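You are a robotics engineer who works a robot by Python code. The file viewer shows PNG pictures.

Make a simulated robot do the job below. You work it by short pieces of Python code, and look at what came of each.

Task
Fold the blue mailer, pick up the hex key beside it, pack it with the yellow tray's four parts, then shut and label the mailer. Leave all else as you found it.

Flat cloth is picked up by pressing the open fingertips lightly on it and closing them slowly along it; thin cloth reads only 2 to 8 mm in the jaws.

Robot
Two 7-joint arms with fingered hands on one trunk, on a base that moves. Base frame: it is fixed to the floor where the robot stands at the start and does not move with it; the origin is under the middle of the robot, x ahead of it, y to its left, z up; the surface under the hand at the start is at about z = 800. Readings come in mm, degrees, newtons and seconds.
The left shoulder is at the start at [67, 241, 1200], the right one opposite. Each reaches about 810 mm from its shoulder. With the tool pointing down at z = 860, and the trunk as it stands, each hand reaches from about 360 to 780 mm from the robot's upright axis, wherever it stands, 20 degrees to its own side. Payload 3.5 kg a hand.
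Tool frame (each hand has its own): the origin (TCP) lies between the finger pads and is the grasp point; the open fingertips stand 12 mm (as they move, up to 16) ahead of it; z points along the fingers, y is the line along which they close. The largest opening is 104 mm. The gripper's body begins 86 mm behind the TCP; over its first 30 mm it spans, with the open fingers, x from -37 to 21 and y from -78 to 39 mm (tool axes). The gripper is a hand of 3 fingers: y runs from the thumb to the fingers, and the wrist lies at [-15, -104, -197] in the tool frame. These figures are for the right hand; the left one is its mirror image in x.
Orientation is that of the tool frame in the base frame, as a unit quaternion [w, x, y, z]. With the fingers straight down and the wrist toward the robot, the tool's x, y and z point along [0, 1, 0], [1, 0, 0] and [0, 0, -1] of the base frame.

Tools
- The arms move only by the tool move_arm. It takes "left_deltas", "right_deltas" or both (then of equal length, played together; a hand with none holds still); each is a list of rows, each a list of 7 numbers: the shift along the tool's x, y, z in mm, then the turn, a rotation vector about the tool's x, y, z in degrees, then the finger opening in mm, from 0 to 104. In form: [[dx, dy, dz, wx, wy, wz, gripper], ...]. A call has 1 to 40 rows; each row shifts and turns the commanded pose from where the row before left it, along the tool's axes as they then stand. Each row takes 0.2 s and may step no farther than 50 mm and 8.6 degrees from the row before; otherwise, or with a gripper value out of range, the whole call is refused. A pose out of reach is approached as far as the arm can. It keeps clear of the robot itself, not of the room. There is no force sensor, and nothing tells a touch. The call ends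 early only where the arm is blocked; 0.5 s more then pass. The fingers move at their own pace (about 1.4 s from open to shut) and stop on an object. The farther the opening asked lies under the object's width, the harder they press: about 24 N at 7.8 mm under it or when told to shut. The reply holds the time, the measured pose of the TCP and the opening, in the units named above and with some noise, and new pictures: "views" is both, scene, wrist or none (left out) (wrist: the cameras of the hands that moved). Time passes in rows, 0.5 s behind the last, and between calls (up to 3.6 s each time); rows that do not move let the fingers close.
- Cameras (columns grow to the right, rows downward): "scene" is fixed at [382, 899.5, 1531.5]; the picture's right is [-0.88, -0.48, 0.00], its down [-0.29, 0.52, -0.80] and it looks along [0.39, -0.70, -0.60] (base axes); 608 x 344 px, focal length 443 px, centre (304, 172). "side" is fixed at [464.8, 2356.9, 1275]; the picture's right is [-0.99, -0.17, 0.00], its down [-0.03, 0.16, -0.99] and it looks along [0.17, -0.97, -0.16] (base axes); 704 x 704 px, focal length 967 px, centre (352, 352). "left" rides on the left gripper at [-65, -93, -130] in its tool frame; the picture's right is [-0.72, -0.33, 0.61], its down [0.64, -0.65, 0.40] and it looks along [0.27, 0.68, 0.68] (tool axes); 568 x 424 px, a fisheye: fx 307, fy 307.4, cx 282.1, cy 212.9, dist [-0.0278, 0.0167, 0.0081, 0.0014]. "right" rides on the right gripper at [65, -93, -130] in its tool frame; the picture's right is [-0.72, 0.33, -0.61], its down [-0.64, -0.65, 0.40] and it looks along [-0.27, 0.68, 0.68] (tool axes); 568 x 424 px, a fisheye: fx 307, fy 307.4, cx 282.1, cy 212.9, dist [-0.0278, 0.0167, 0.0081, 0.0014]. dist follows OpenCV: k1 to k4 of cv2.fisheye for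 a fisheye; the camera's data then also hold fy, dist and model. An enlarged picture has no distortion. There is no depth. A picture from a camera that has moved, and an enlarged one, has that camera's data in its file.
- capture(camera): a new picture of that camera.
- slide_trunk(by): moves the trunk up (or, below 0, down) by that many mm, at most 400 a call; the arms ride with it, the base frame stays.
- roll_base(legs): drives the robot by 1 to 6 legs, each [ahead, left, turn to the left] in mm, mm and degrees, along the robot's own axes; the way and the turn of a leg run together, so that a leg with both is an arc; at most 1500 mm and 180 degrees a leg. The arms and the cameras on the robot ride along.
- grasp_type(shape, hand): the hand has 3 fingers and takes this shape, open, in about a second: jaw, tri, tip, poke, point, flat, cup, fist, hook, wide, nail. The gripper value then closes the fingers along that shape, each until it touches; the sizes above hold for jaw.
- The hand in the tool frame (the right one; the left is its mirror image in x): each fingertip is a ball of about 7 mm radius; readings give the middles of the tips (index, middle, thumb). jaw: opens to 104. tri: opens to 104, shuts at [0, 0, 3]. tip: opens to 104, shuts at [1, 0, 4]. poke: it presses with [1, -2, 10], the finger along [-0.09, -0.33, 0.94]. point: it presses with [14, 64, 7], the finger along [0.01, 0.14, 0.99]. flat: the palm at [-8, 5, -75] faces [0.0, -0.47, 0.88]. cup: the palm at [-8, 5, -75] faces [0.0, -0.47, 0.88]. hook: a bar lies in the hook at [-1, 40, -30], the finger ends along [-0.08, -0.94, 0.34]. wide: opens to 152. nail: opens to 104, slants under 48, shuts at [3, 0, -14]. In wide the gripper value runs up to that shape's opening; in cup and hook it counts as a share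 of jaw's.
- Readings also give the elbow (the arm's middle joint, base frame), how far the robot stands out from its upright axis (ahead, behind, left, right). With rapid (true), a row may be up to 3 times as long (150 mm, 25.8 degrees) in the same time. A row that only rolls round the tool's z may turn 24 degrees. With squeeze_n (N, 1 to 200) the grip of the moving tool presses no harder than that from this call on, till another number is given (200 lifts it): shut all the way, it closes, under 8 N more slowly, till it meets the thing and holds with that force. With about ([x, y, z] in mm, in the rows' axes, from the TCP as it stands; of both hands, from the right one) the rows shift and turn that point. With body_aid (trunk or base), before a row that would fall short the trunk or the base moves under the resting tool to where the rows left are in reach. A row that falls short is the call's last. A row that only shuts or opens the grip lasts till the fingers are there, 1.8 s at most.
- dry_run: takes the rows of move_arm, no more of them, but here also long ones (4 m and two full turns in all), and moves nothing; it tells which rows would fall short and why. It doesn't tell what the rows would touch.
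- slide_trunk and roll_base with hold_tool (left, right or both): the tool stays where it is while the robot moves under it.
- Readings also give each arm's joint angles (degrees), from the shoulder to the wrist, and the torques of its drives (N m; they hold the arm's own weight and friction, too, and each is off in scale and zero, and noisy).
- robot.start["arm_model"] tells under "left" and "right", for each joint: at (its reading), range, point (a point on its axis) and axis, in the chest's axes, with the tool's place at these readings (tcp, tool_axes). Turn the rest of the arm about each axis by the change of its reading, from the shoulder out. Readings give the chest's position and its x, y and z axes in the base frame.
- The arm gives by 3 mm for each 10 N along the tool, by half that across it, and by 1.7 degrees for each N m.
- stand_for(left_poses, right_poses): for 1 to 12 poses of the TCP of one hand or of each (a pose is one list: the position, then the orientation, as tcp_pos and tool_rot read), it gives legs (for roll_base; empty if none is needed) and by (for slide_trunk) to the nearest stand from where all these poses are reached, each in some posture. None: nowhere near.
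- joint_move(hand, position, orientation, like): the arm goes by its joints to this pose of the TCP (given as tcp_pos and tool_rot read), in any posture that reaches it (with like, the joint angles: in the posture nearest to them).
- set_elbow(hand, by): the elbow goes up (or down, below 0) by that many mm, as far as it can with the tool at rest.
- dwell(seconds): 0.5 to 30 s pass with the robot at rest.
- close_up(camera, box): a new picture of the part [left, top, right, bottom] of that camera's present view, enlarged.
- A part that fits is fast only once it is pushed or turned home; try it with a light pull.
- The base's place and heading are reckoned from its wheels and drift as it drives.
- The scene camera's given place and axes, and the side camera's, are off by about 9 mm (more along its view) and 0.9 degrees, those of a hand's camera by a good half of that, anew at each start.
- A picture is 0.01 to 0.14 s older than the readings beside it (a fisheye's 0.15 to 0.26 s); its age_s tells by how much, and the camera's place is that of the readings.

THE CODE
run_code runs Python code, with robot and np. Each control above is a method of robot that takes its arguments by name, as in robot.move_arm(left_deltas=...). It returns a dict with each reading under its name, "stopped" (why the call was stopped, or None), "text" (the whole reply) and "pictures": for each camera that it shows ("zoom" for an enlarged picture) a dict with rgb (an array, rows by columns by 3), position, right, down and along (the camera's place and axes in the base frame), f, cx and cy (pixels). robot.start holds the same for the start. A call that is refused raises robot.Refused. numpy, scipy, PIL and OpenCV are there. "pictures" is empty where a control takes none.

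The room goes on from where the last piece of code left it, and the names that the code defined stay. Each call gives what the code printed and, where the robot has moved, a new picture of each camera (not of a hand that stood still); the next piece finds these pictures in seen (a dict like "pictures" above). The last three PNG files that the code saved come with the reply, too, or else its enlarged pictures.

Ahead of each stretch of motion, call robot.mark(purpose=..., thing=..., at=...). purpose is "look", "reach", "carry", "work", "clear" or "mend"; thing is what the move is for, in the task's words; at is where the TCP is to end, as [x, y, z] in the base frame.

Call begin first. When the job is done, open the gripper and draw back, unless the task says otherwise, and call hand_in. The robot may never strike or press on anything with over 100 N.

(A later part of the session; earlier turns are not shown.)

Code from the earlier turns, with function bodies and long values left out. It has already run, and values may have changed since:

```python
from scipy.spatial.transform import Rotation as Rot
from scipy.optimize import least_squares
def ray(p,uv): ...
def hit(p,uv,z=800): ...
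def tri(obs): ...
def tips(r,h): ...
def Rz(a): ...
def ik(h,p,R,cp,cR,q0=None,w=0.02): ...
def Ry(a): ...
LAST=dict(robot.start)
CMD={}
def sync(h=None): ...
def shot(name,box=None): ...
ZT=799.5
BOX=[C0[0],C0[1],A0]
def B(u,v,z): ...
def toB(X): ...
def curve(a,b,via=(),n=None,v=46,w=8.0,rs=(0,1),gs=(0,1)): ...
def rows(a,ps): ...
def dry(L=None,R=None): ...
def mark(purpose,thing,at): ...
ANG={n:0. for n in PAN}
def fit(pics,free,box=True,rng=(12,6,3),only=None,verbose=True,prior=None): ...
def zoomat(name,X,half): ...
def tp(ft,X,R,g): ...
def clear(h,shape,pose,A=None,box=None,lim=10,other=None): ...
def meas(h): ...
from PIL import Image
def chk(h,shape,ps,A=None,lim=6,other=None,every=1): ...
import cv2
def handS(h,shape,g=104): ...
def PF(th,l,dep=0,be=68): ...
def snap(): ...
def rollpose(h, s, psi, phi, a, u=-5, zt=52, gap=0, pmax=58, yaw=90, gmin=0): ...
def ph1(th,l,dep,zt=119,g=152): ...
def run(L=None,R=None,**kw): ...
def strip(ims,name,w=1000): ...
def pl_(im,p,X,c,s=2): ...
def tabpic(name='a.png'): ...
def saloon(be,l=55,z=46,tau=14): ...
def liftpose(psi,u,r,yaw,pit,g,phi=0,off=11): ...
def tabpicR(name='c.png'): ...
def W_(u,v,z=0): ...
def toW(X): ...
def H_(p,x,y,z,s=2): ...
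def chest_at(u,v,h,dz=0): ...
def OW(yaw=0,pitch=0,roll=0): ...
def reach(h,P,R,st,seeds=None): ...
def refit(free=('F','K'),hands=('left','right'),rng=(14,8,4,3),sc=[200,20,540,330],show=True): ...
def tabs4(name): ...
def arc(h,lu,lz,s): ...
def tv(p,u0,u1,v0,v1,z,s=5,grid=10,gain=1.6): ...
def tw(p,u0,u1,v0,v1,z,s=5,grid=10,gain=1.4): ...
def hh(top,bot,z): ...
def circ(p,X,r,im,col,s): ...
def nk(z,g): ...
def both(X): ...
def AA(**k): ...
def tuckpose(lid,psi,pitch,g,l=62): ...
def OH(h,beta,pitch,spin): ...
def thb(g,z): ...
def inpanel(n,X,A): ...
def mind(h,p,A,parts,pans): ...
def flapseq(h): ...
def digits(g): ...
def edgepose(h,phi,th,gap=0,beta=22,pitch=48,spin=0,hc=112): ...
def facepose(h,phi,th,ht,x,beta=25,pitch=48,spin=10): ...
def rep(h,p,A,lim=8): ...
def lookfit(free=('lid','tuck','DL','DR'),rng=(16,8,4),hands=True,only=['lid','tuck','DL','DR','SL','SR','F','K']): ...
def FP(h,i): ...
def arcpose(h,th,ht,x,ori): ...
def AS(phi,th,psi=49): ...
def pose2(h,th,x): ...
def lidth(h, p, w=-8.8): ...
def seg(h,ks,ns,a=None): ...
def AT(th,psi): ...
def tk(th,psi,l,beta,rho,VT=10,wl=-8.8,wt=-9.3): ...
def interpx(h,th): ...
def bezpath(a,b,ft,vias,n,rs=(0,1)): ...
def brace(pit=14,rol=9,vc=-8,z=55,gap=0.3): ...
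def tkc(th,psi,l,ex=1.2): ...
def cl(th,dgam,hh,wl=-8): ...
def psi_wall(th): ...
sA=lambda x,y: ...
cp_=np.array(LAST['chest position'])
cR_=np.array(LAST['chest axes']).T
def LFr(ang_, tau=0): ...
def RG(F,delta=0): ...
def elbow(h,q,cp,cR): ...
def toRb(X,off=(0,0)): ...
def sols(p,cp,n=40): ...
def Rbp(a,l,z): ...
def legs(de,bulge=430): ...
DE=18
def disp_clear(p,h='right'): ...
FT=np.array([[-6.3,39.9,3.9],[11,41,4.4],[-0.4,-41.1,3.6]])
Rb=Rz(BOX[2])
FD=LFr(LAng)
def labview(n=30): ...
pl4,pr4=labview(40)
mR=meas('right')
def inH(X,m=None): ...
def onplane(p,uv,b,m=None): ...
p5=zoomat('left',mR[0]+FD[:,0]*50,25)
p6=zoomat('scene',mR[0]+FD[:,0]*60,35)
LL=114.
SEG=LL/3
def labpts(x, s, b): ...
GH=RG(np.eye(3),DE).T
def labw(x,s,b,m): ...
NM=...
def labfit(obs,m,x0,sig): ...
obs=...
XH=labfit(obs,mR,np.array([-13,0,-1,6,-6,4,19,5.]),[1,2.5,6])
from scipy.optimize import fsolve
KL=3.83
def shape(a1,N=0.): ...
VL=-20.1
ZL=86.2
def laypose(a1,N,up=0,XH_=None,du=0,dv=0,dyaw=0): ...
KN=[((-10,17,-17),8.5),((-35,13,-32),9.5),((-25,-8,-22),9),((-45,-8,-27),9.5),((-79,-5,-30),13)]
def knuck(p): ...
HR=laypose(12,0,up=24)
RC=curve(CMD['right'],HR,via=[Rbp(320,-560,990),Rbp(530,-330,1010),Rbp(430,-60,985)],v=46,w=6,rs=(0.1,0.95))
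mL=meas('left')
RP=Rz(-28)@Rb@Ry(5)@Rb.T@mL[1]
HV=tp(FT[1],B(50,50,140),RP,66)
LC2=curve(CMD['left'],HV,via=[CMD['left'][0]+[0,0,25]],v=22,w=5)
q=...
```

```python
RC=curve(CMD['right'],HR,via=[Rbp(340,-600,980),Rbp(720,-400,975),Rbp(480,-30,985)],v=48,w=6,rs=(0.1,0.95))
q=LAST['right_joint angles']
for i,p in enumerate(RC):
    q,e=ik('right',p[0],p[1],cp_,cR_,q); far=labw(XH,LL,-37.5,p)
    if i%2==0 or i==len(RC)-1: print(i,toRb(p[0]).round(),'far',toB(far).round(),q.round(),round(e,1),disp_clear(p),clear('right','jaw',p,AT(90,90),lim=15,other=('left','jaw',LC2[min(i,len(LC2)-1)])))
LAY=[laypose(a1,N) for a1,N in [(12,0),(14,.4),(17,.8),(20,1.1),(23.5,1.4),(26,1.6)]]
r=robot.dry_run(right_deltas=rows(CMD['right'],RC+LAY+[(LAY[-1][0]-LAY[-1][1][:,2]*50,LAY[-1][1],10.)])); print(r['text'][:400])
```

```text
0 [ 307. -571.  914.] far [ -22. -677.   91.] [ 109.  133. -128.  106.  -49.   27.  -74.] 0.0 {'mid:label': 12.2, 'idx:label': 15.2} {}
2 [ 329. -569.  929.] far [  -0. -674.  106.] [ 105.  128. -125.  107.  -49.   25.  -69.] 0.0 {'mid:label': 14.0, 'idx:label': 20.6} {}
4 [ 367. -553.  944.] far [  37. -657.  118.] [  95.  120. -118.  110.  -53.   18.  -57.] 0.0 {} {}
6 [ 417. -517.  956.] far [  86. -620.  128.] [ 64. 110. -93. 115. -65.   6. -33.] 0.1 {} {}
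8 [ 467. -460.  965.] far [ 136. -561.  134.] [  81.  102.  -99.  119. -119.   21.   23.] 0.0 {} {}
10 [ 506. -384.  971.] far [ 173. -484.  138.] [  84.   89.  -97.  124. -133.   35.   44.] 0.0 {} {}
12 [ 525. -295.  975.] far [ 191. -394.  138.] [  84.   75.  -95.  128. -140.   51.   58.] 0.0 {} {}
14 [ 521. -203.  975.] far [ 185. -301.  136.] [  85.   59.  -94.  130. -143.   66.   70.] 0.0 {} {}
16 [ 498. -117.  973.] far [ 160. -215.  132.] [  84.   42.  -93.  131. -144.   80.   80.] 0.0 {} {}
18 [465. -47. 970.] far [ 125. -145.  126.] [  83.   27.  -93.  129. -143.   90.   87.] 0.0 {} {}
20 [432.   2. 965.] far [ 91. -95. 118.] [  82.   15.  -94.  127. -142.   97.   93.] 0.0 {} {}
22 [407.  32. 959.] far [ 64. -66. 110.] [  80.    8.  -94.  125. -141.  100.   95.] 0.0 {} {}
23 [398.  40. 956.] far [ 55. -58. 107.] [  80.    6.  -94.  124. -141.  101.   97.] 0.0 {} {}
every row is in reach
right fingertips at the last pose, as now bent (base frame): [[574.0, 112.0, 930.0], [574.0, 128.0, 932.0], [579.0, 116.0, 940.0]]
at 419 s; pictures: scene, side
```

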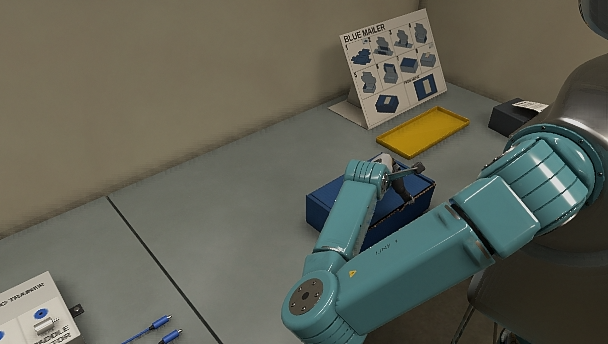

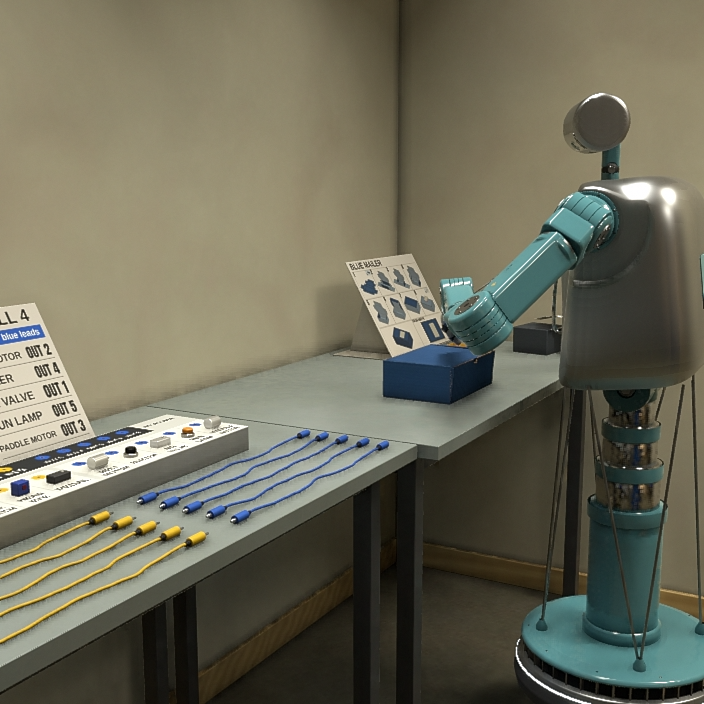

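```python
RC=curve(CMD['right'],HR,via=[Rbp(325,-595,1005),Rbp(725,-400,975),Rbp(480,-30,990)],v=48,w=6,rs=(0.1,0.95))
LC3=[CMD['left']]*8+LC2
mark('carry','label',HR[0])
run(LC3,RC)
mR=meas('right')
def labdraw(p,x,m,s=1.7,gain=1.3,tgt=True):
    im=cv2.resize(np.clip(np.asarray(p['rgb'])*gain,0,255).astype(np.uint8),None,fx=s,fy=s,interpolation=cv2.INTER_CUBIC).copy()
    if x is not None:
        for k in NM: circ(p,labw(x,*NM[k],m),1.,im,(255,0,0),s)
    if tgt:
        for u in (-57,57):
            for v in (VL-37.5,VL+37.5): circ(p,B(u,v,86),1.,im,(0,255,0),s)
    return im
Xc=labw(XH,65,0,mR)
pr7=zoomat('right',Xc,140); pl7=zoomat('left',Xc,150); ps7=zoomat('scene',Xc,45)
for p,n in ((pr7,'a'),(pl7,'b'),(ps7,'c')): Image.fromarray(labdraw(p,XH,mR)).save('/tmp/%s.png'%n)
```

```text
dry 24 rows: every row is in reach
left fingertips at the last pose, as now bent (base frame): [[711.0, 153.0, 951.0], [725.0, 154.0, 939.0], [697.0, 232.0, 945.0]]
right fingertips at the last pose, as now bent (base frame): [[624.0, 109.0, 949.0], [624.0, 125.0, 950.0], [627.0, 114.0, 960.0]]
left tcp [ 26.59  81.2  149.8 ] dev [ 3.03 -0.97  0.45] rot 0.3 w 65.5 jaw tipsB [[41.8, 43.7, 152.3], [54.7, 49.7, 140.1], [3.1, 114.8, 147.1]]
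   q [60.4, 41.2, -52.8, 81.4, 113.5, -76.6, -18.3] tq [16.09, 3.62, 3.73, 2.75, 0.84, 0.32, 0.04] elb [-165.  363.  267.] ft [[-6.3, 39.9, 3.9], [12.4, 41.4, 3.5], [-0.4, -41.0, 2.4]]
right tcp [-33.37 -21.09 155.2 ] dev [ 0.82 -0.07 -1.71] rot 0.3 w 0.0 wide tipsB [[-29.1, -26.6, 150.5], [-33.5, -10.1, 149.3], [-28.9, -19.2, 159.9]]
   q [82.0, 5.9, -96.1, 124.0, -139.7, 100.1, 98.8] tq [9.44, -0.02, 5.44, 0.17, -0.37, 0.06, 0.08] elb [ -72. -303.  318.] ft [[6.4, 3.7, 4.0], [-10.7, 4.3, 4.7], [-0.4, -6.1, 3.0]]
NOTE: ["left joints allow a turn about the tool's z of: [60.0, -170.0]", "right joints allow a turn about the tool's z of: [60.0, -30.0]"]
at 425 s; pictures: scene, right, left, side, a.png, b.png, c.png
```

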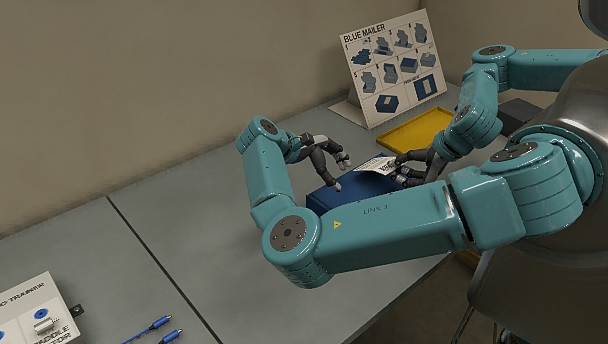

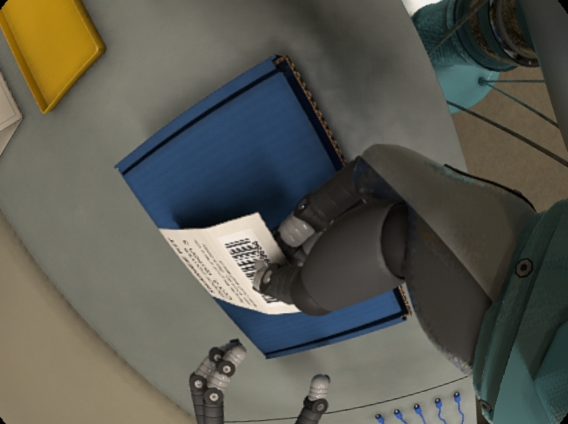

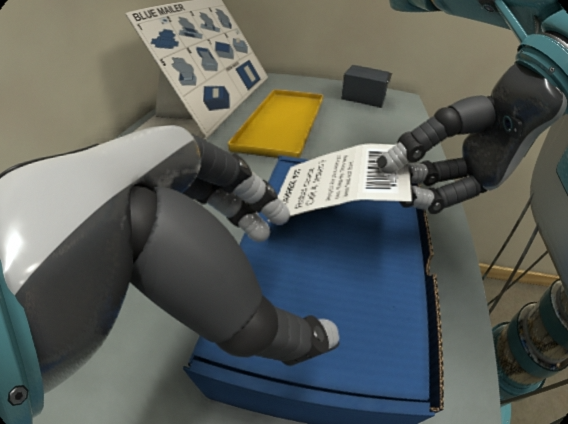

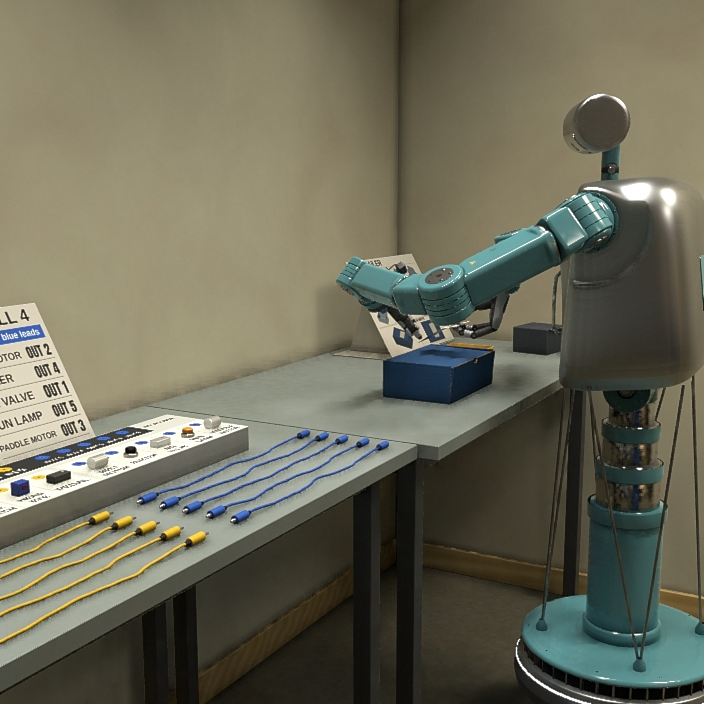

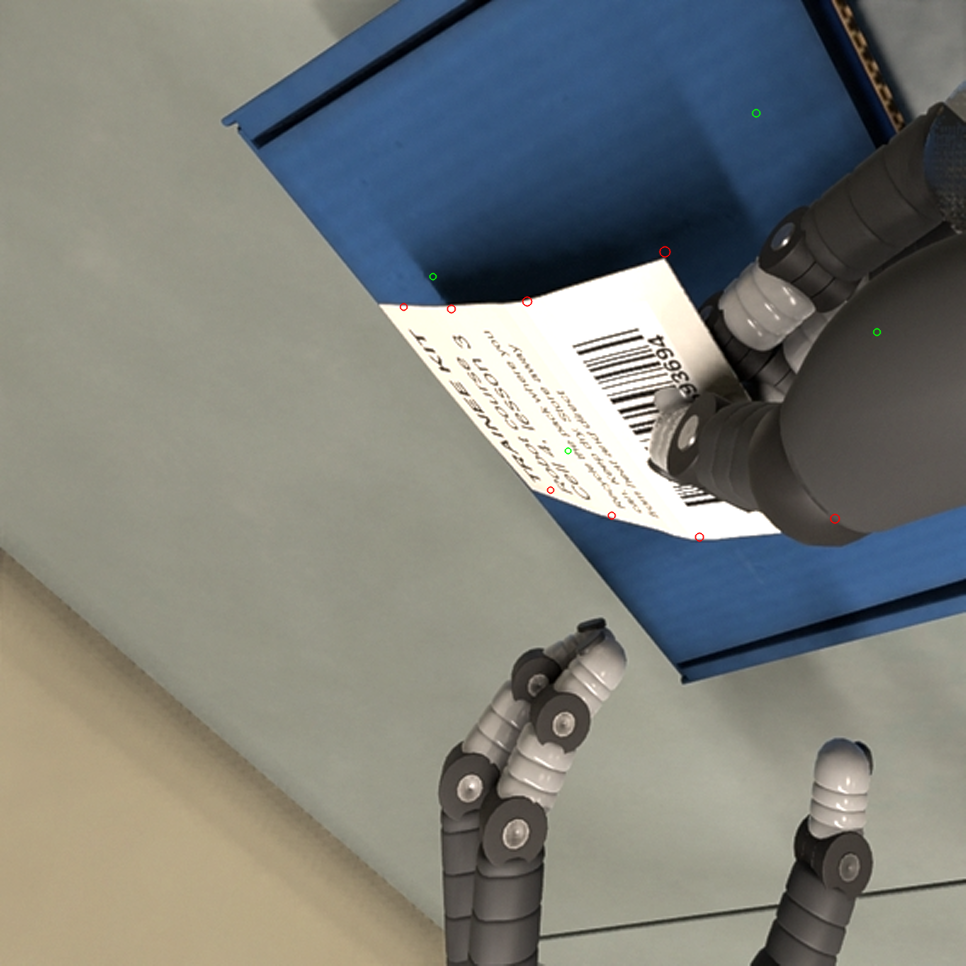

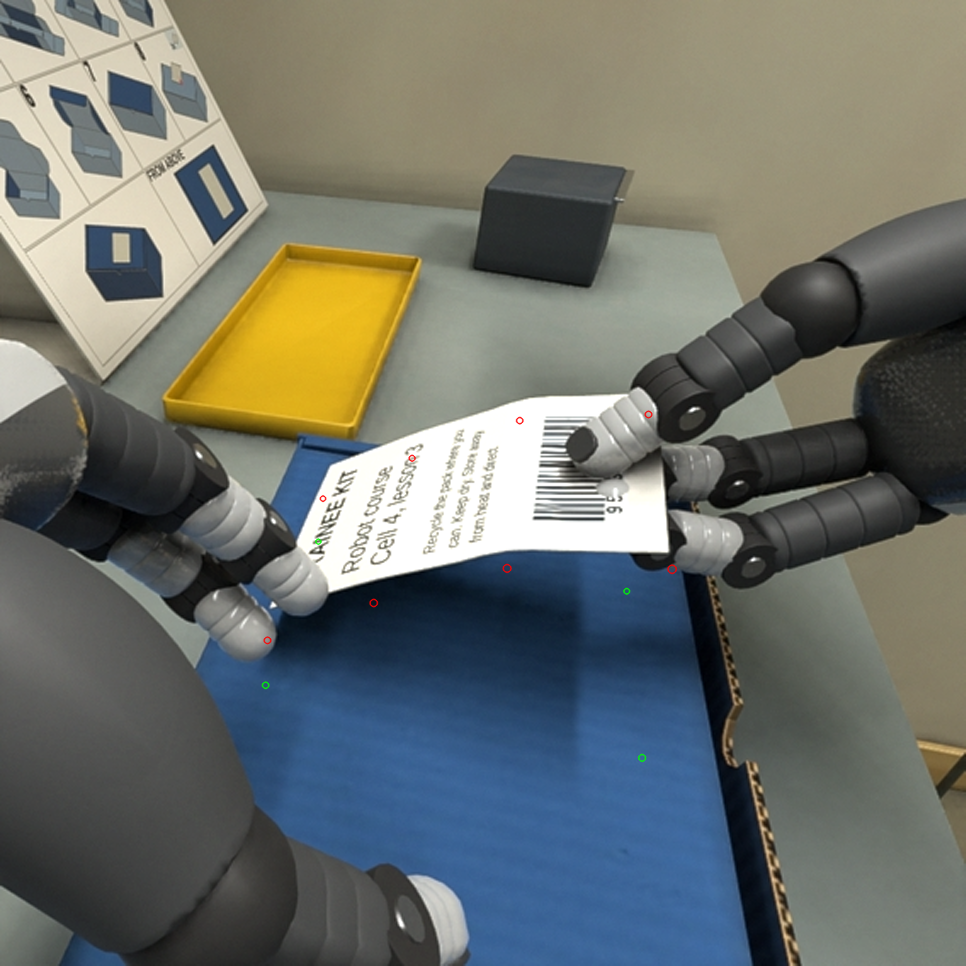

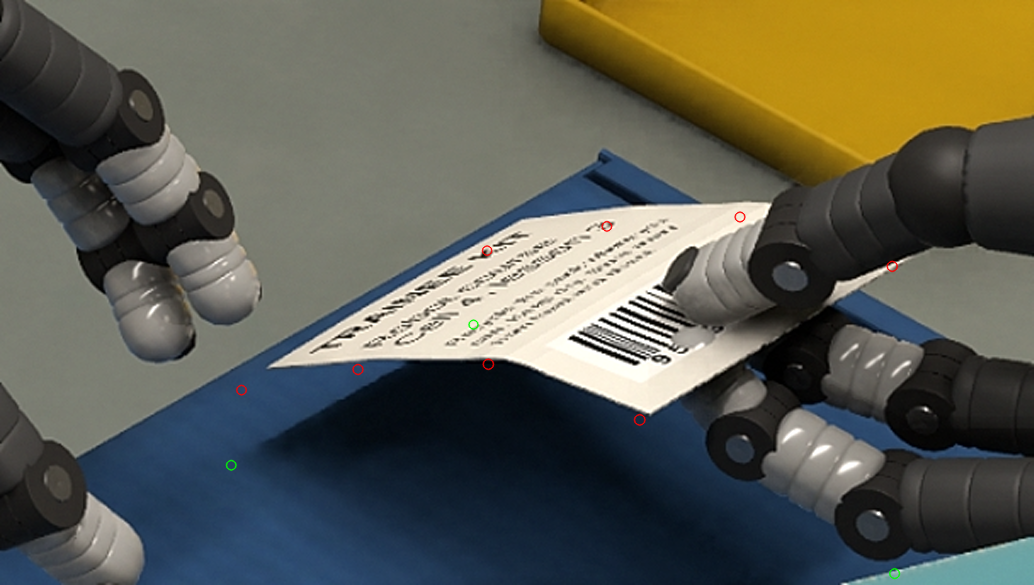

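```python
ANG.update(lid=90.5,tuck=90)
for cams in (['right'],['left'],['scene'],['right','left','scene','side']):
    pics=[shot(c_) if c_ in('left','right') else (shot('scene',[280,120,460,280]) if c_=='scene' else shot('side',[370,310,510,420])) for c_ in cams]
    A2,b2=fit(pics,['lid'],rng=(10,5,3))
obs=[(pr7,{'nR':(665,260),'kR':(522,302),'fR':(381,303),'fL':(535,490),'kL':(698,540)}),(pl7,{'nL':(668,552),'kL':(512,549),'fR':(331,466),'fL':(268,606),'kR':(533,399)}),(ps7,{'fL':(267,368),'fR':(524,220),'nL':(650,414),'kL':(506,360),'kR':(748,202)})]
XH2=labfit(obs,mR,XH,[2,2,4])
for k in NM: print(k,toB(labw(XH2,*NM[k],mR)).round(1))
X,e=tri([(pr7,sA(222,122)),(pl7,sA(298,436)),(ps7,sA(604,149))]); print('corner',toB(X).round(1),np.round(e,1))
for p,uv in ((pr7,(222,122)),(pr7,(682,683)),(pl7,(298,436)),(ps7,(604,149))): print(toB(hit(p,sA(*uv),ZT+86)).round(1))
for k,uvs in {'fR':[(381,303),(331,466),(524,220)],'fL':[(535,490),(268,606),(267,368)]}.items():
    X,e=tri(list(zip((pr7,pl7,ps7),[sA(*u) for u in uvs]))); print(k,toB(X).round(1),np.round(e,1))
print('right mid DIP/PIP',[toB(tri([(pl7,sA(*a_)),(ps7,sA(*b_))])[0]).round(1) for a_,b_ in (((660,552),(738,448)),((750,566),(872,525)))], knuck(mR))
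print('left mid tip',toB(tri([(pr7,sA(600,660)),(pl7,sA(243,628)),(ps7,sA(157,325))])[0]).round(1))
```

```text
fit n 282 med res 1.94 box [662.12 126.24 -17.52] d [1.75 2.55] 1.03 {'lid': np.float64(82.9)}
fit n 240 med res 1.42 box [659.49 124.83 -18.27] d [-0.3   0.37] 0.28 {'lid': np.float64(84.7)}
fit n 128 med res 1.18 box [659.75 124.91 -18.38] d [-0.08  0.53] 0.18 {'lid': np.float64(96.5)}
fit n 984 med res 1.53 box [660.44 127.56 -18.38] d [-0.26  3.26] 0.17 {'lid': np.float64(92.3)}
lab [-12.8  -1.5   1.    4.7  -6.8  -0.3  18.4   5.3] off [-0.  -1.4 -0.2 -0.3  1.6 -0.3  1.3 -0.5  2.1] res 0.88
nL [-43.8  15.6 158.4]
nR [-46.6 -59.3 162.1]
kL [ -6.6  13.8 151. ]
kR [ -9.4 -61.  154.7]
mL [ 26.3  11.7 132.1]
mR [ 23.5 -63.2 135.8]
fL [ 57.4   9.4 110.4]
fR [ 54.6 -65.4 114. ]
corner [  81.  -126.4   88.4] [0.8 1.1 0.9]
[  82.3 -126.1   86. ]
[ 82.5 136.6  86. ]
[  83.  -130.5   86. ]
[  82.8 -130.3   86. ]
fR [ 53.4 -64.7 114.5] [0.5 1.9 2.1]
fL [ 56.2  10.6 111.2] [0.6 2.6 2.4]
right mid DIP/PIP [array([-48.6,  -9.5, 139.1]), array([-75.7, -18. , 132.3])] [np.float64(46.1), np.float64(39.3), np.float64(48.8), np.float64(49.8), np.float64(53.6)]
left mid tip [ 49.7  51.8 143.9]
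at 425 s; pictures: 1043_zoom.png, 1046_zoom.png, 1047_zoom.png
```

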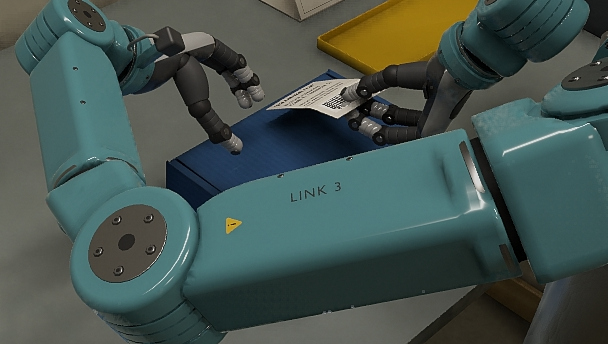

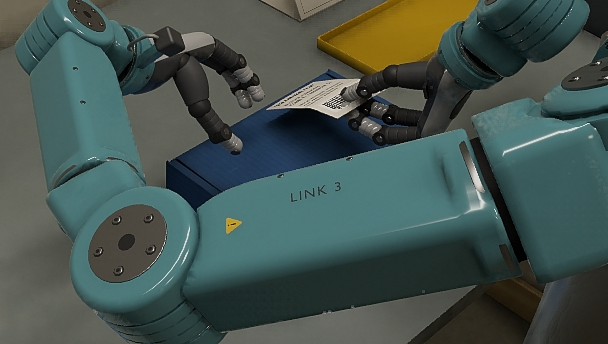

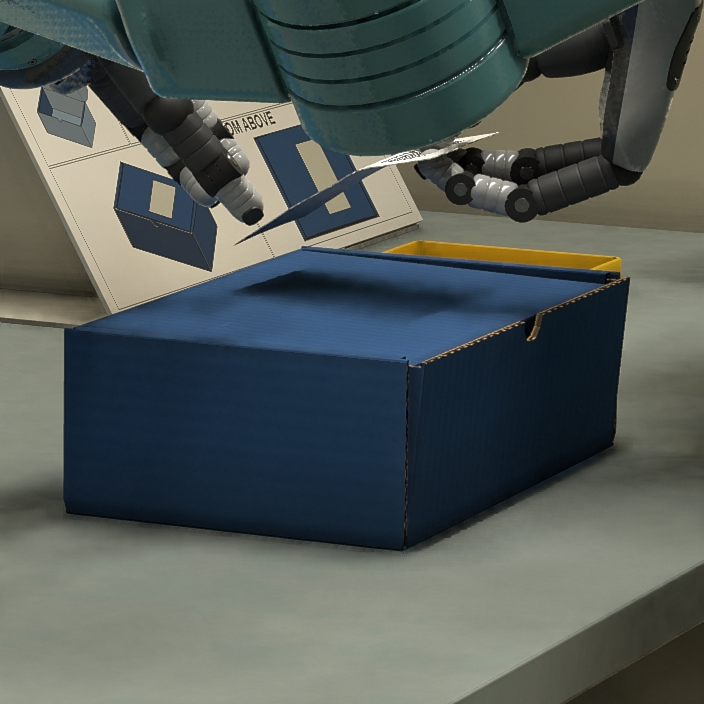

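```python
XH=XH2.copy(); ZL=86.8
for a1,N in [(13,0),(16,.4),(20,.8),(24,1.15),(28,1.45),(31,1.65),(33,1.75)]:
    p=laypose(a1,N,dv=3); print(a1,N,shape(a1,N).round(1),toB(p[0]).round(1),np.array(knuck(p)))
sync('right'); 
P1=laypose(13,0,up=7,dv=3,du=1.5)
R_=curve(CMD['right'],P1,via=[P1[0]+[0,0,10]],n=3)
mark('carry','label',P1[0])
run(None,R_)
mR=meas('right'); XH[6:8]=np.diff(shape(13))
Xc=labw(XH,75,0,mR)
pr7=zoomat('right',Xc,140); pl7=zoomat('left',Xc,150); ps7=zoomat('scene',Xc,45)
for p,n in ((pr7,'a'),(pl7,'b'),(ps7,'c')): Image.fromarray(labdraw(p,XH,mR,gain=1.15)).save('/tmp/%s.png'%n)
```

```text
13 0 [13.  30.  34.1] [-32.7 -15.6 130.3] [22.4 16.1 24.2 25.8 30.8]
16 0.4 [16.  26.6 27.5] [-35.8 -15.6 125.9] [18.9 14.1 21.5 24.1 30.8]
20 0.8 [20.  23.6 20.8] [-38.1 -15.6 121.8] [15.9 13.1 19.5 23.6 32.5]
24 1.15 [24.  21.  14.8] [-39.5 -15.6 118.1] [13.5 12.7 18.1 23.5 34.7]
28 1.45 [28.  19.2  9.9] [-40.  -15.6 115.5] [12.1 13.4 17.8 24.6 37.8]
31 1.65 [31.  18.3  6.9] [-39.9 -15.6 114.2] [11.8 14.6 18.2 26.  40.7]
33 1.75 [33.  18.3  6. ] [-39.6 -15.6 114.4] [12.7 16.4 19.5 28.  43.7]
dry 3 rows: every row is in reach
right fingertips at the last pose, as now bent (base frame): [[628.0, 113.0, 932.0], [628.0, 130.0, 932.0], [630.0, 118.0, 942.0]]
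right tcp [-30.25 -16.88 137.1 ] dev [ 0.97 -1.24 -0.2 ] rot 0.2 w 0.0 wide tipsB [[-25.9, -22.0, 132.0], [-31.0, -5.6, 131.8], [-25.7, -15.1, 141.8]]
   q [80.6, 8.5, -97.9, 123.3, -142.1, 93.2, 97.2] tq [9.45, -0.01, 4.84, 0.6, -0.36, 0.03, 0.14] elb [ -76. -317.  311.] ft [[6.4, 3.7, 4.0], [-10.7, 4.3, 4.7], [-0.4, -6.1, 3.0]]
NOTE: ["right joints allow a turn about the tool's z of: [170.0, -40.0]"]
at 426 s; pictures: scene, right, side, a.png, b.png, c.png
```

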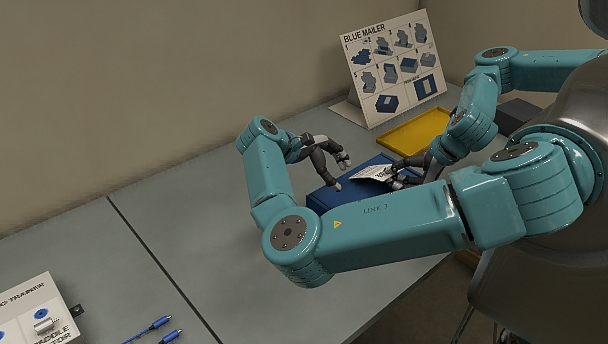

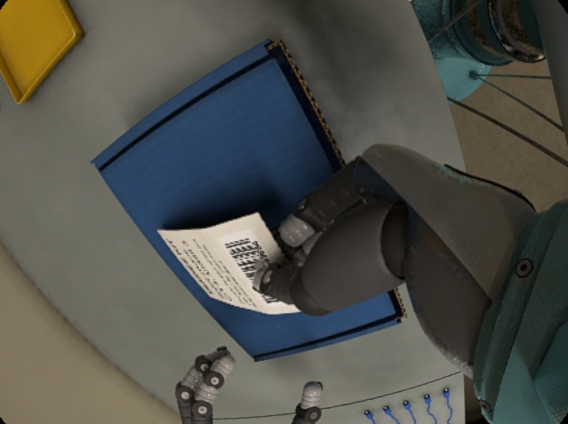

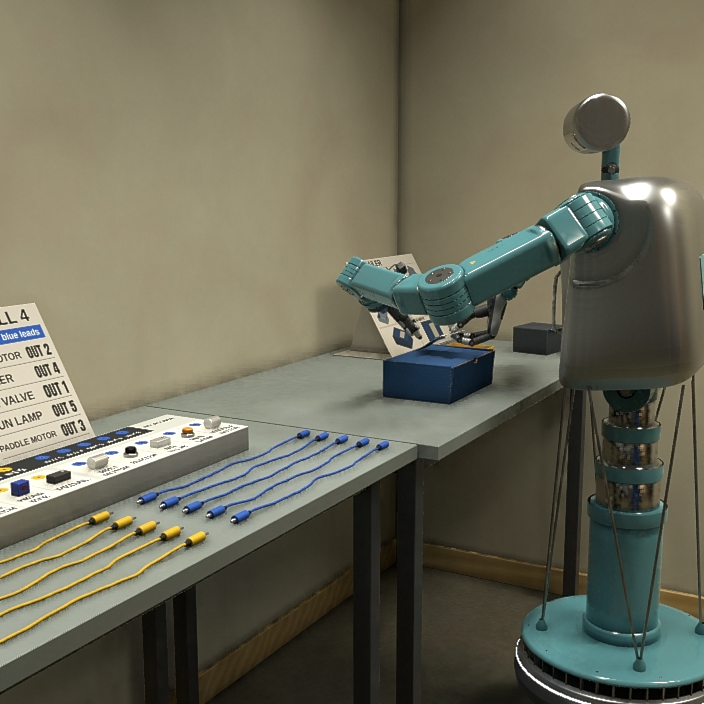

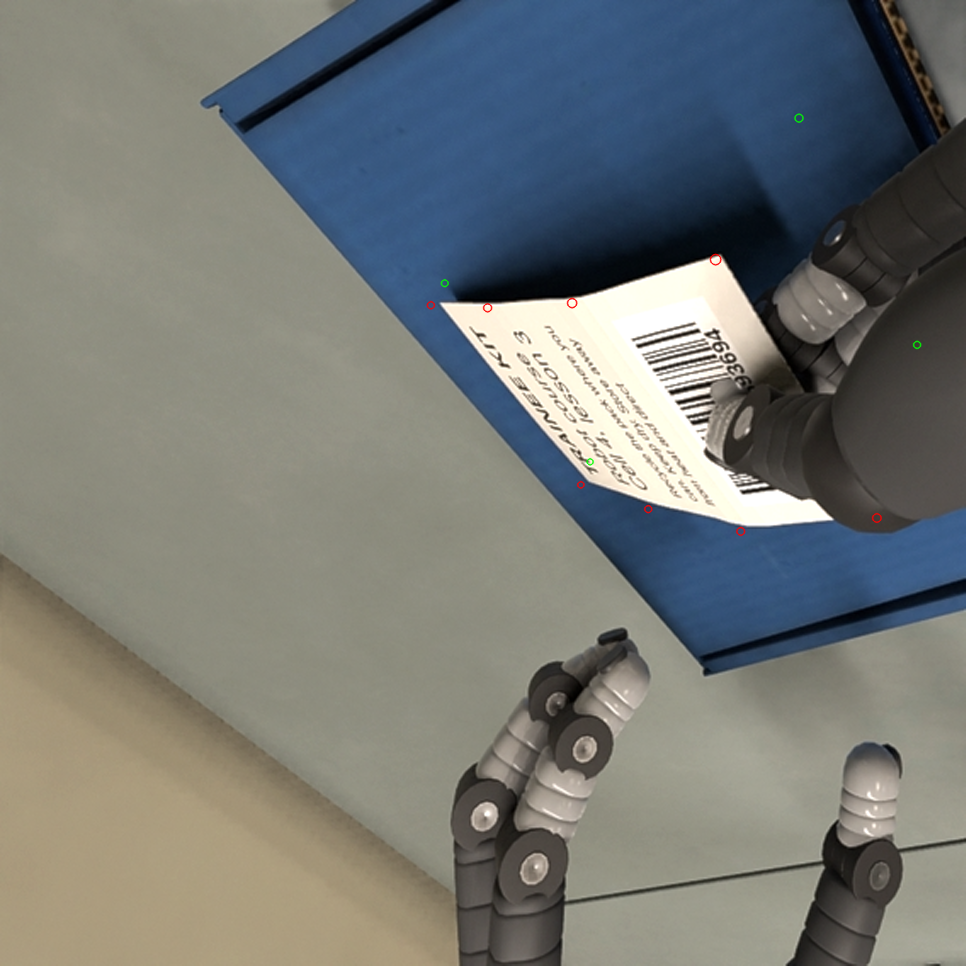

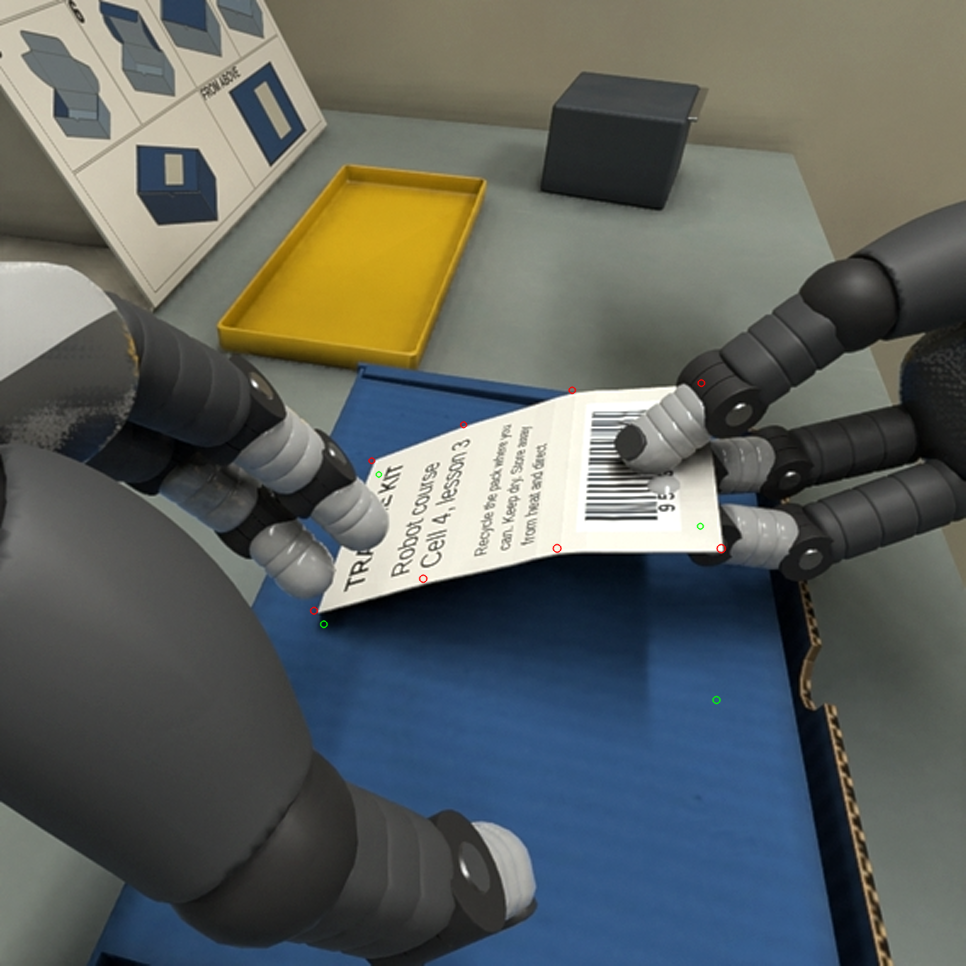

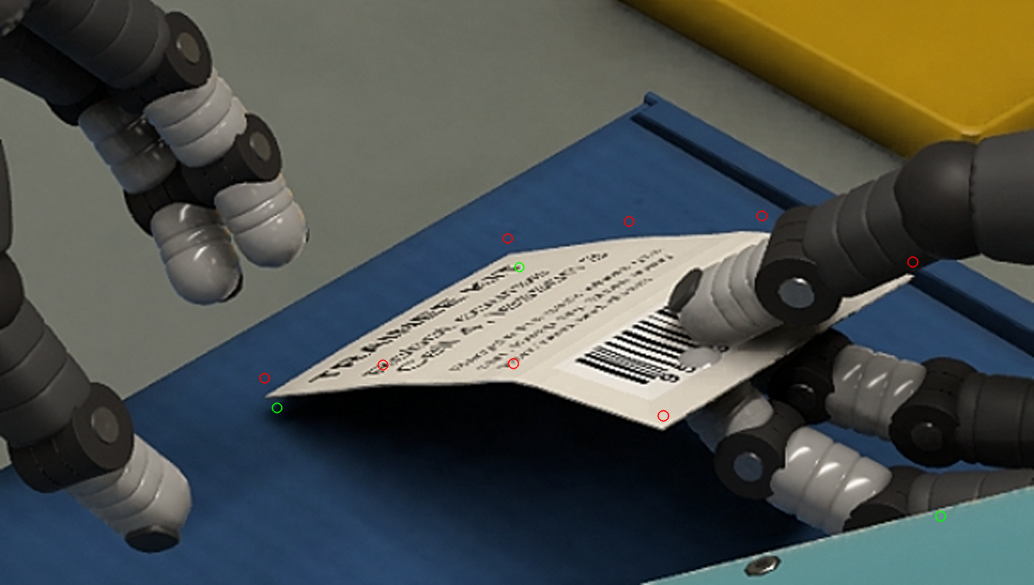

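```python
cams=(pr7,pl7,ps7)
cor=[(201,103),(361,365),(650,93)]
offs=[B(83,-131.5,86)-hit(p,sA(*uv),ZT+86) for p,uv in zip(cams,cor)]; print([ (o@Rb).round(1) for o in offs], toB(hit(pr7,sA(705,675),ZT+86)).round(1))
cs=[{**p,'position':np.array(p['position'])+o} for p,o in zip(cams,offs)]
for k,uvs in {'fR':[(441,303),(375,461),(511,254)],'fL':[(591,483),(318,614),(266,397)]}.items():
    X,e=tri(list(zip(cs,[sA(*u) for u in uvs]))); print(k,toB(X).round(1),np.round(e,1),'model',toB(labw(XH,*NM[k],mR)).round(1))
X,e=tri([(cs[1],sA(722,552)),(cs[2],sA(664,430))]); print('nL',toB(X).round(1),np.round(e,1),toB(labw(XH,*NM['nL'],mR)).round(1))
X,e=tri([(cs[0],sA(721,254)),(cs[2],sA(914,277))]); print('nR',toB(X).round(1),np.round(e,1),toB(labw(XH,*NM['nR'],mR)).round(1))
```

```text
[array([ 2.2, -2.9,  0. ]), array([ 1.5, -1.2,  0. ]), array([ 0.6, -1.6,  0. ])] [ 78.8 130.4  86. ]
fR [ 59.4 -57.5  91.5] [0.5 1.3 1.7] model [ 59.4 -55.7  93.3]
fL [59.2 18.3 91.1] [0.6 1.1 1.5] model [59.3 19.3 93.4]
nL [-41.6  16.7 139.6] [0.7 0.7] [-42.   19.1 142.5]
nR [-40.8 -58.1 138.9] [0.9 0.9] [-41.9 -55.9 142.4]
at 426 s; pictures: none, as the robot has not moved
```

```python
ZL=88.5
RLay=[laypose(a1,N,dv=2.5,du=0.2) for a1,N in [(13.5,0.05),(16,.4),(20,.8),(24,1.18),(27.5,1.5),(30,1.72)]]
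print(shape(30,1.72),toB(RLay[-1][0]),np.array(knuck(RLay[-1])))
sync('left'); FT=np.array(LAST['left_fingertips'])
RP2=Rz(-6)@meas('left')[1]
PH=tp(FT[1],B(41,VL,105),RP2,66)
LP=curve(CMD['left'],PH,via=[PH[0]+[0,0,35]],n=7)
XF=XH.copy(); XF[6:8]=np.diff(shape(30,1.72))
def labclear(p,x,m):
    P=np.array([labw(x,s,b,m) for s in np.linspace(0,LL,39) for b in np.linspace(-37.5,37.5,26)])
    return {k:round(float((np.linalg.norm((S[:,:3]@p[1].T+p[0])[:,None]-P[None],axis=2)-S[:,3:4]).min()),1) for k,S in handS('left','jaw',66).items() if k in('idx','mid','thb')}
for i,p in enumerate(LP+[(PH[0]+[0,0,-12],PH[1],66.)]):
    j=min(i,5); print(i,toB(p[0]+p[1]@FT[1]).round(),labclear(p,XF,RLay[j]),clear('left','jaw',p,AT(90,90),lim=12,other=('right','jaw',RLay[j])))
mark('carry','label',RLay[-1][0])
run(LP,RLay)
mR=meas('right'); Xc=labw(XF,75,0,mR)
pr7=zoomat('right',Xc,140); pl7=zoomat('left',Xc,150); ps7=zoomat('scene',Xc,45)
for p,n in ((pr7,'a'),(pl7,'b'),(ps7,'c')): Image.fromarray(labdraw(p,None,mR,gain=1.15)).save('/tmp/%s.png'%n)
```

```text
[30.   15.82  3.74] [-40.58 -16.15 111.81] [ 9.1 11.4 15.2 22.7 37. ]
0 [ 52.  36. 140.] {'mid': 10.9, 'idx': 16.4, 'thb': 75.5} {}
1 [ 49.  20. 138.] {'mid': 5.7, 'idx': 19.3, 'thb': 61.6} {}
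2 [ 47.   4. 134.] {'mid': 11.9, 'idx': 24.9, 'thb': 49.1} {}
3 [ 44.  -8. 128.] {'mid': 16.3, 'idx': 28.5, 'thb': 39.6} {}
4 [ 43. -15. 120.] {'mid': 17.7, 'idx': 29.2, 'thb': 33.0} {}
5 [ 42. -19. 112.] {'mid': 15.7, 'idx': 26.8, 'thb': 28.4} {}
6 [ 41. -20. 105.] {'mid': 8.9, 'idx': 19.9, 'thb': 24.8} {}
7 [ 41. -20.  93.] {'mid': -3.1, 'idx': 7.9, 'thb': 21.8} {'mid:lid': 0.0, 'idx:lid': 11.8, 'thb:lid': 5.2}
dry 7 rows: every row is in reach
left fingertips at the last pose, as now bent (base frame): [[676.0, 93.0, 915.0], [689.0, 93.0, 903.0], [670.0, 174.0, 910.0]]
right fingertips at the last pose, as now bent (base frame): [[617.0, 115.0, 906.0], [618.0, 132.0, 908.0], [622.0, 120.0, 915.0]]
left tcp [ 13.14  13.5  113.7 ] dev [-3.18 -0.71 -0.95] rot 0.6 w 65.5 jaw tipsB [[23.9, -25.6, 116.1], [37.4, -21.0, 103.9], [-6.4, 49.5, 111.1]]
   q [59.6, 30.9, -56.6, 77.4, 108.7, -75.4, -20.3] tq [17.49, 1.56, 3.42, 3.51, 0.76, 0.41, 0.13] elb [-146.  313.  245.] ft [[-6.3, 39.9, 3.9], [12.4, 41.4, 3.5], [-0.4, -41.0, 2.4]]
right tcp [-38.03 -15.38 113.2 ] dev [2.55 0.77 1.39] rot 0.4 w 0.0 wide tipsB [[-35.4, -20.5, 107.1], [-42.2, -3.4, 109.6], [-32.3, -13.6, 116.3]]
   q [78.1, 11.0, -90.7, 116.8, -125.0, 87.3, 89.2] tq [10.24, 0.56, 5.33, 0.92, -0.2, -0.12, 0.14] elb [ -79. -332.  301.] ft [[6.4, 3.7, 4.0], [-12.1, 4.3, 2.7], [-0.4, -6.1, 3.0]]
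NOTE: ["left joints allow a turn about the tool's z of: [50.0, -170.0]", "right joints allow a turn about the tool's z of: [140.0, -80.0]"]
at 428 s; pictures: scene, right, left, side, a.png, b.png, c.png
```

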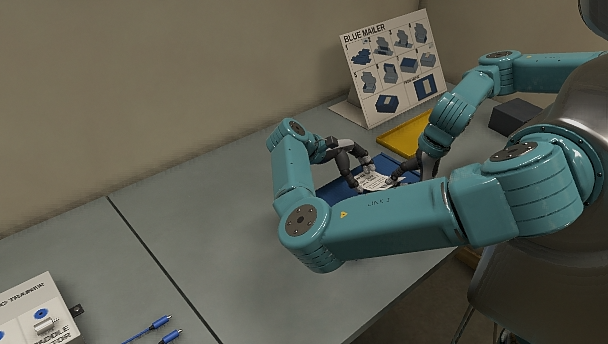

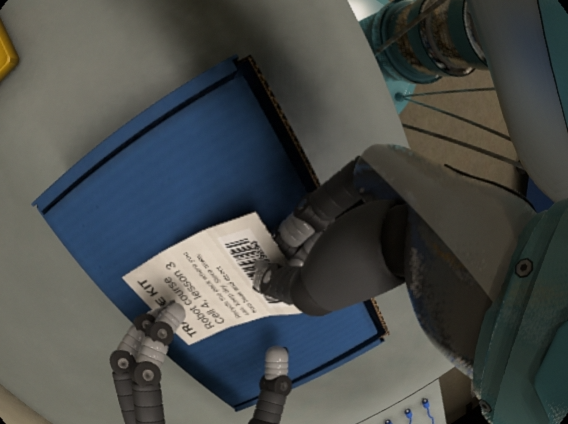

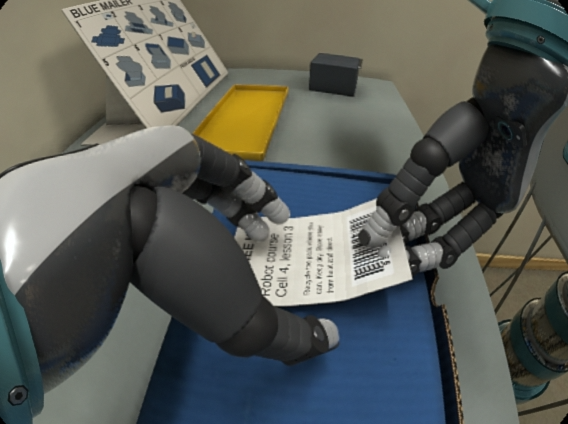

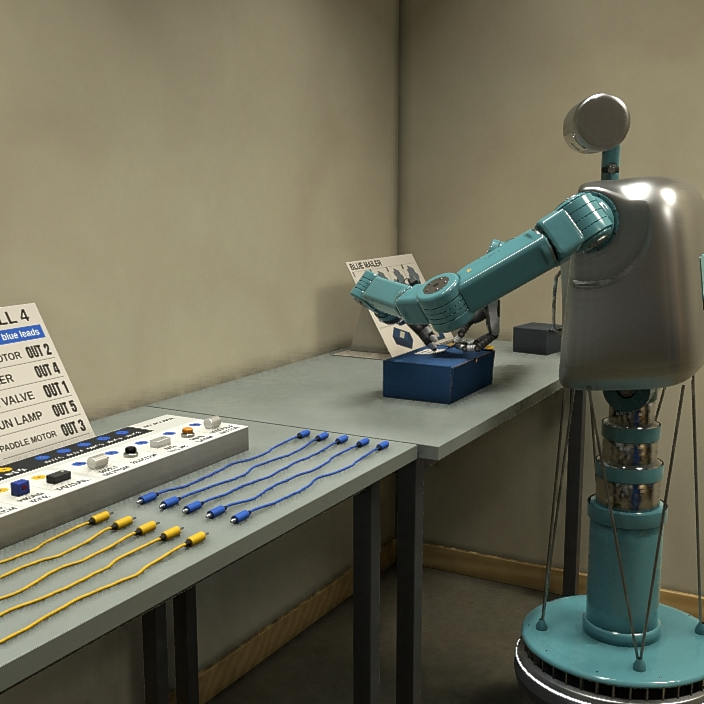

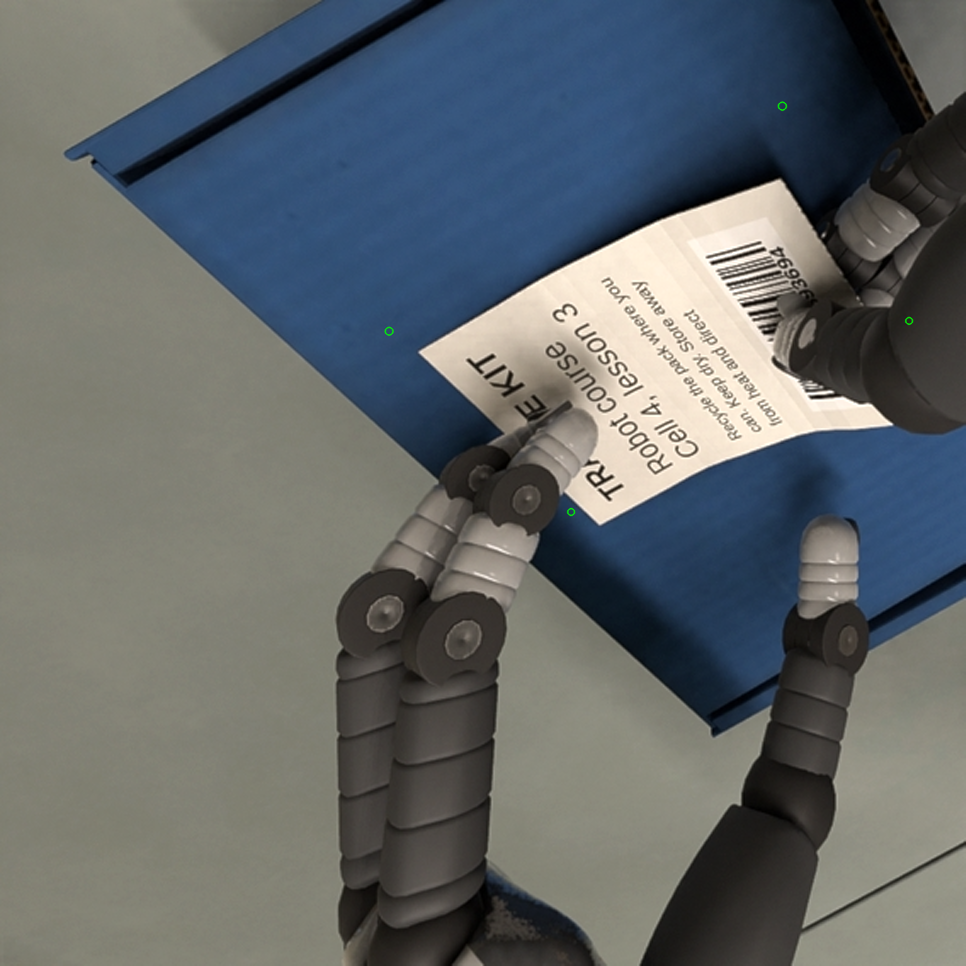

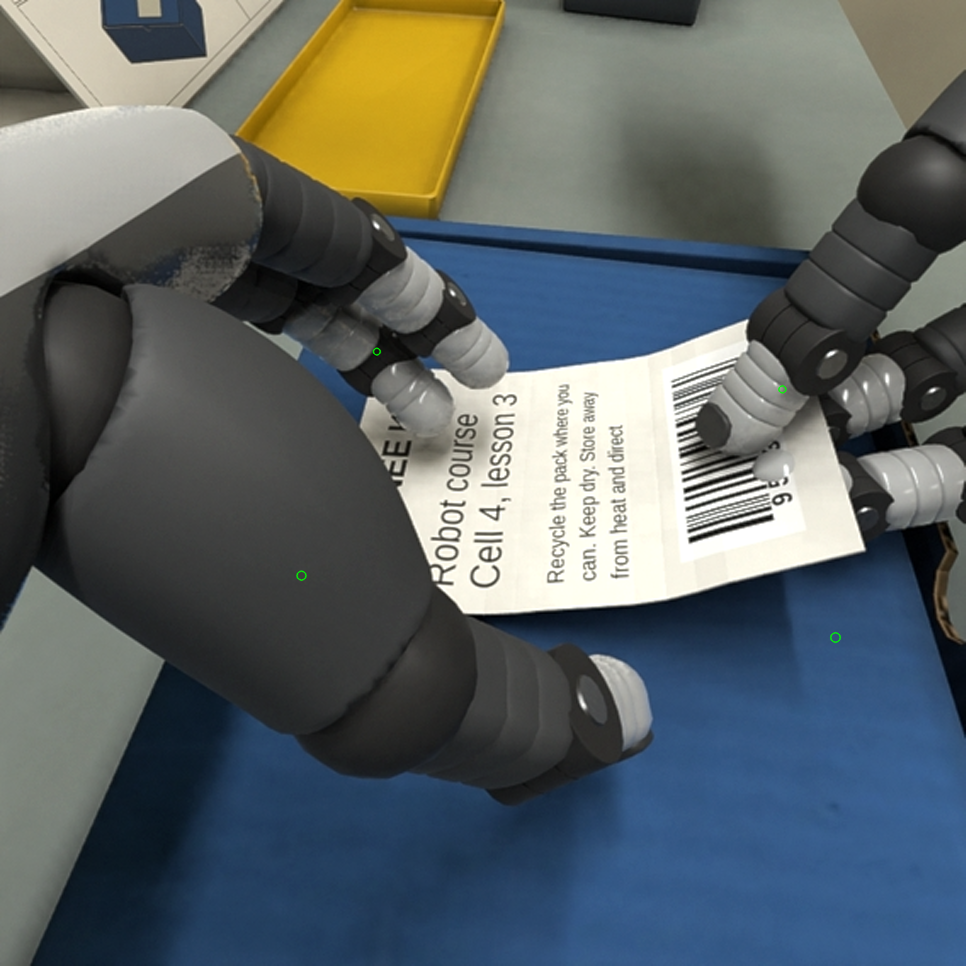

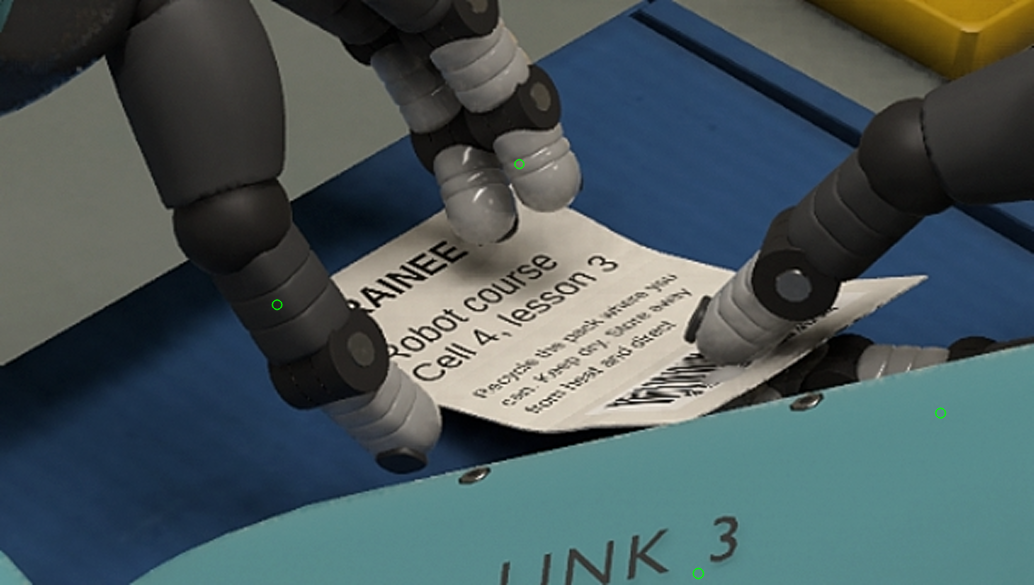

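```python
for z in (84,86,88):
    P={k:toB(hit(pr7,sA(*uv),ZT+z)) for k,uv in {'cR':(64,154),'cL':(715,737),'lidR':(127,185),'fR':(419,351),'fL':(602,526),'mR':(548,275),'mL':(713,462)}.items()}
    print(z,{k:v[:2].round(1).tolist() for k,v in P.items()},'box w %.1f lab w %.1f'%(np.linalg.norm(P['cR']-P['cL']),np.linalg.norm(P['fR']-P['fL'])))
Image.fromarray(tv(shot('right'),-100,100,-145,145,86,s=3.2,grid=10,gain=1.2)).save('/tmp/a.png')
Image.fromarray(shot('side',[400,325,490,385])['rgb']).save('/tmp/b.png')
```

```text
84 {'cR': [81.7, -127.2], 'cL': [80.6, 135.8], 'lidR': [77.2, -115.9], 'fR': [56.5, -48.4], 'fL': [54.7, 28.9], 'mR': [17.4, -49.0], 'mL': [15.6, 28.5]} box w 263.0 lab w 77.3
86 {'cR': [80.1, -127.0], 'cL': [79.0, 133.0], 'lidR': [75.6, -115.8], 'fR': [55.1, -49.1], 'fL': [53.3, 27.3], 'mR': [16.4, -49.6], 'mL': [14.7, 26.9]} box w 260.0 lab w 76.5
88 {'cR': [78.4, -126.8], 'cL': [77.3, 130.2], 'lidR': [74.0, -115.8], 'fR': [53.8, -49.8], 'fL': [52.0, 25.8], 'mR': [15.5, -50.3], 'mL': [13.8, 25.3]} box w 257.0 lab w 75.6
at 428 s; pictures: a.png, b.png
```

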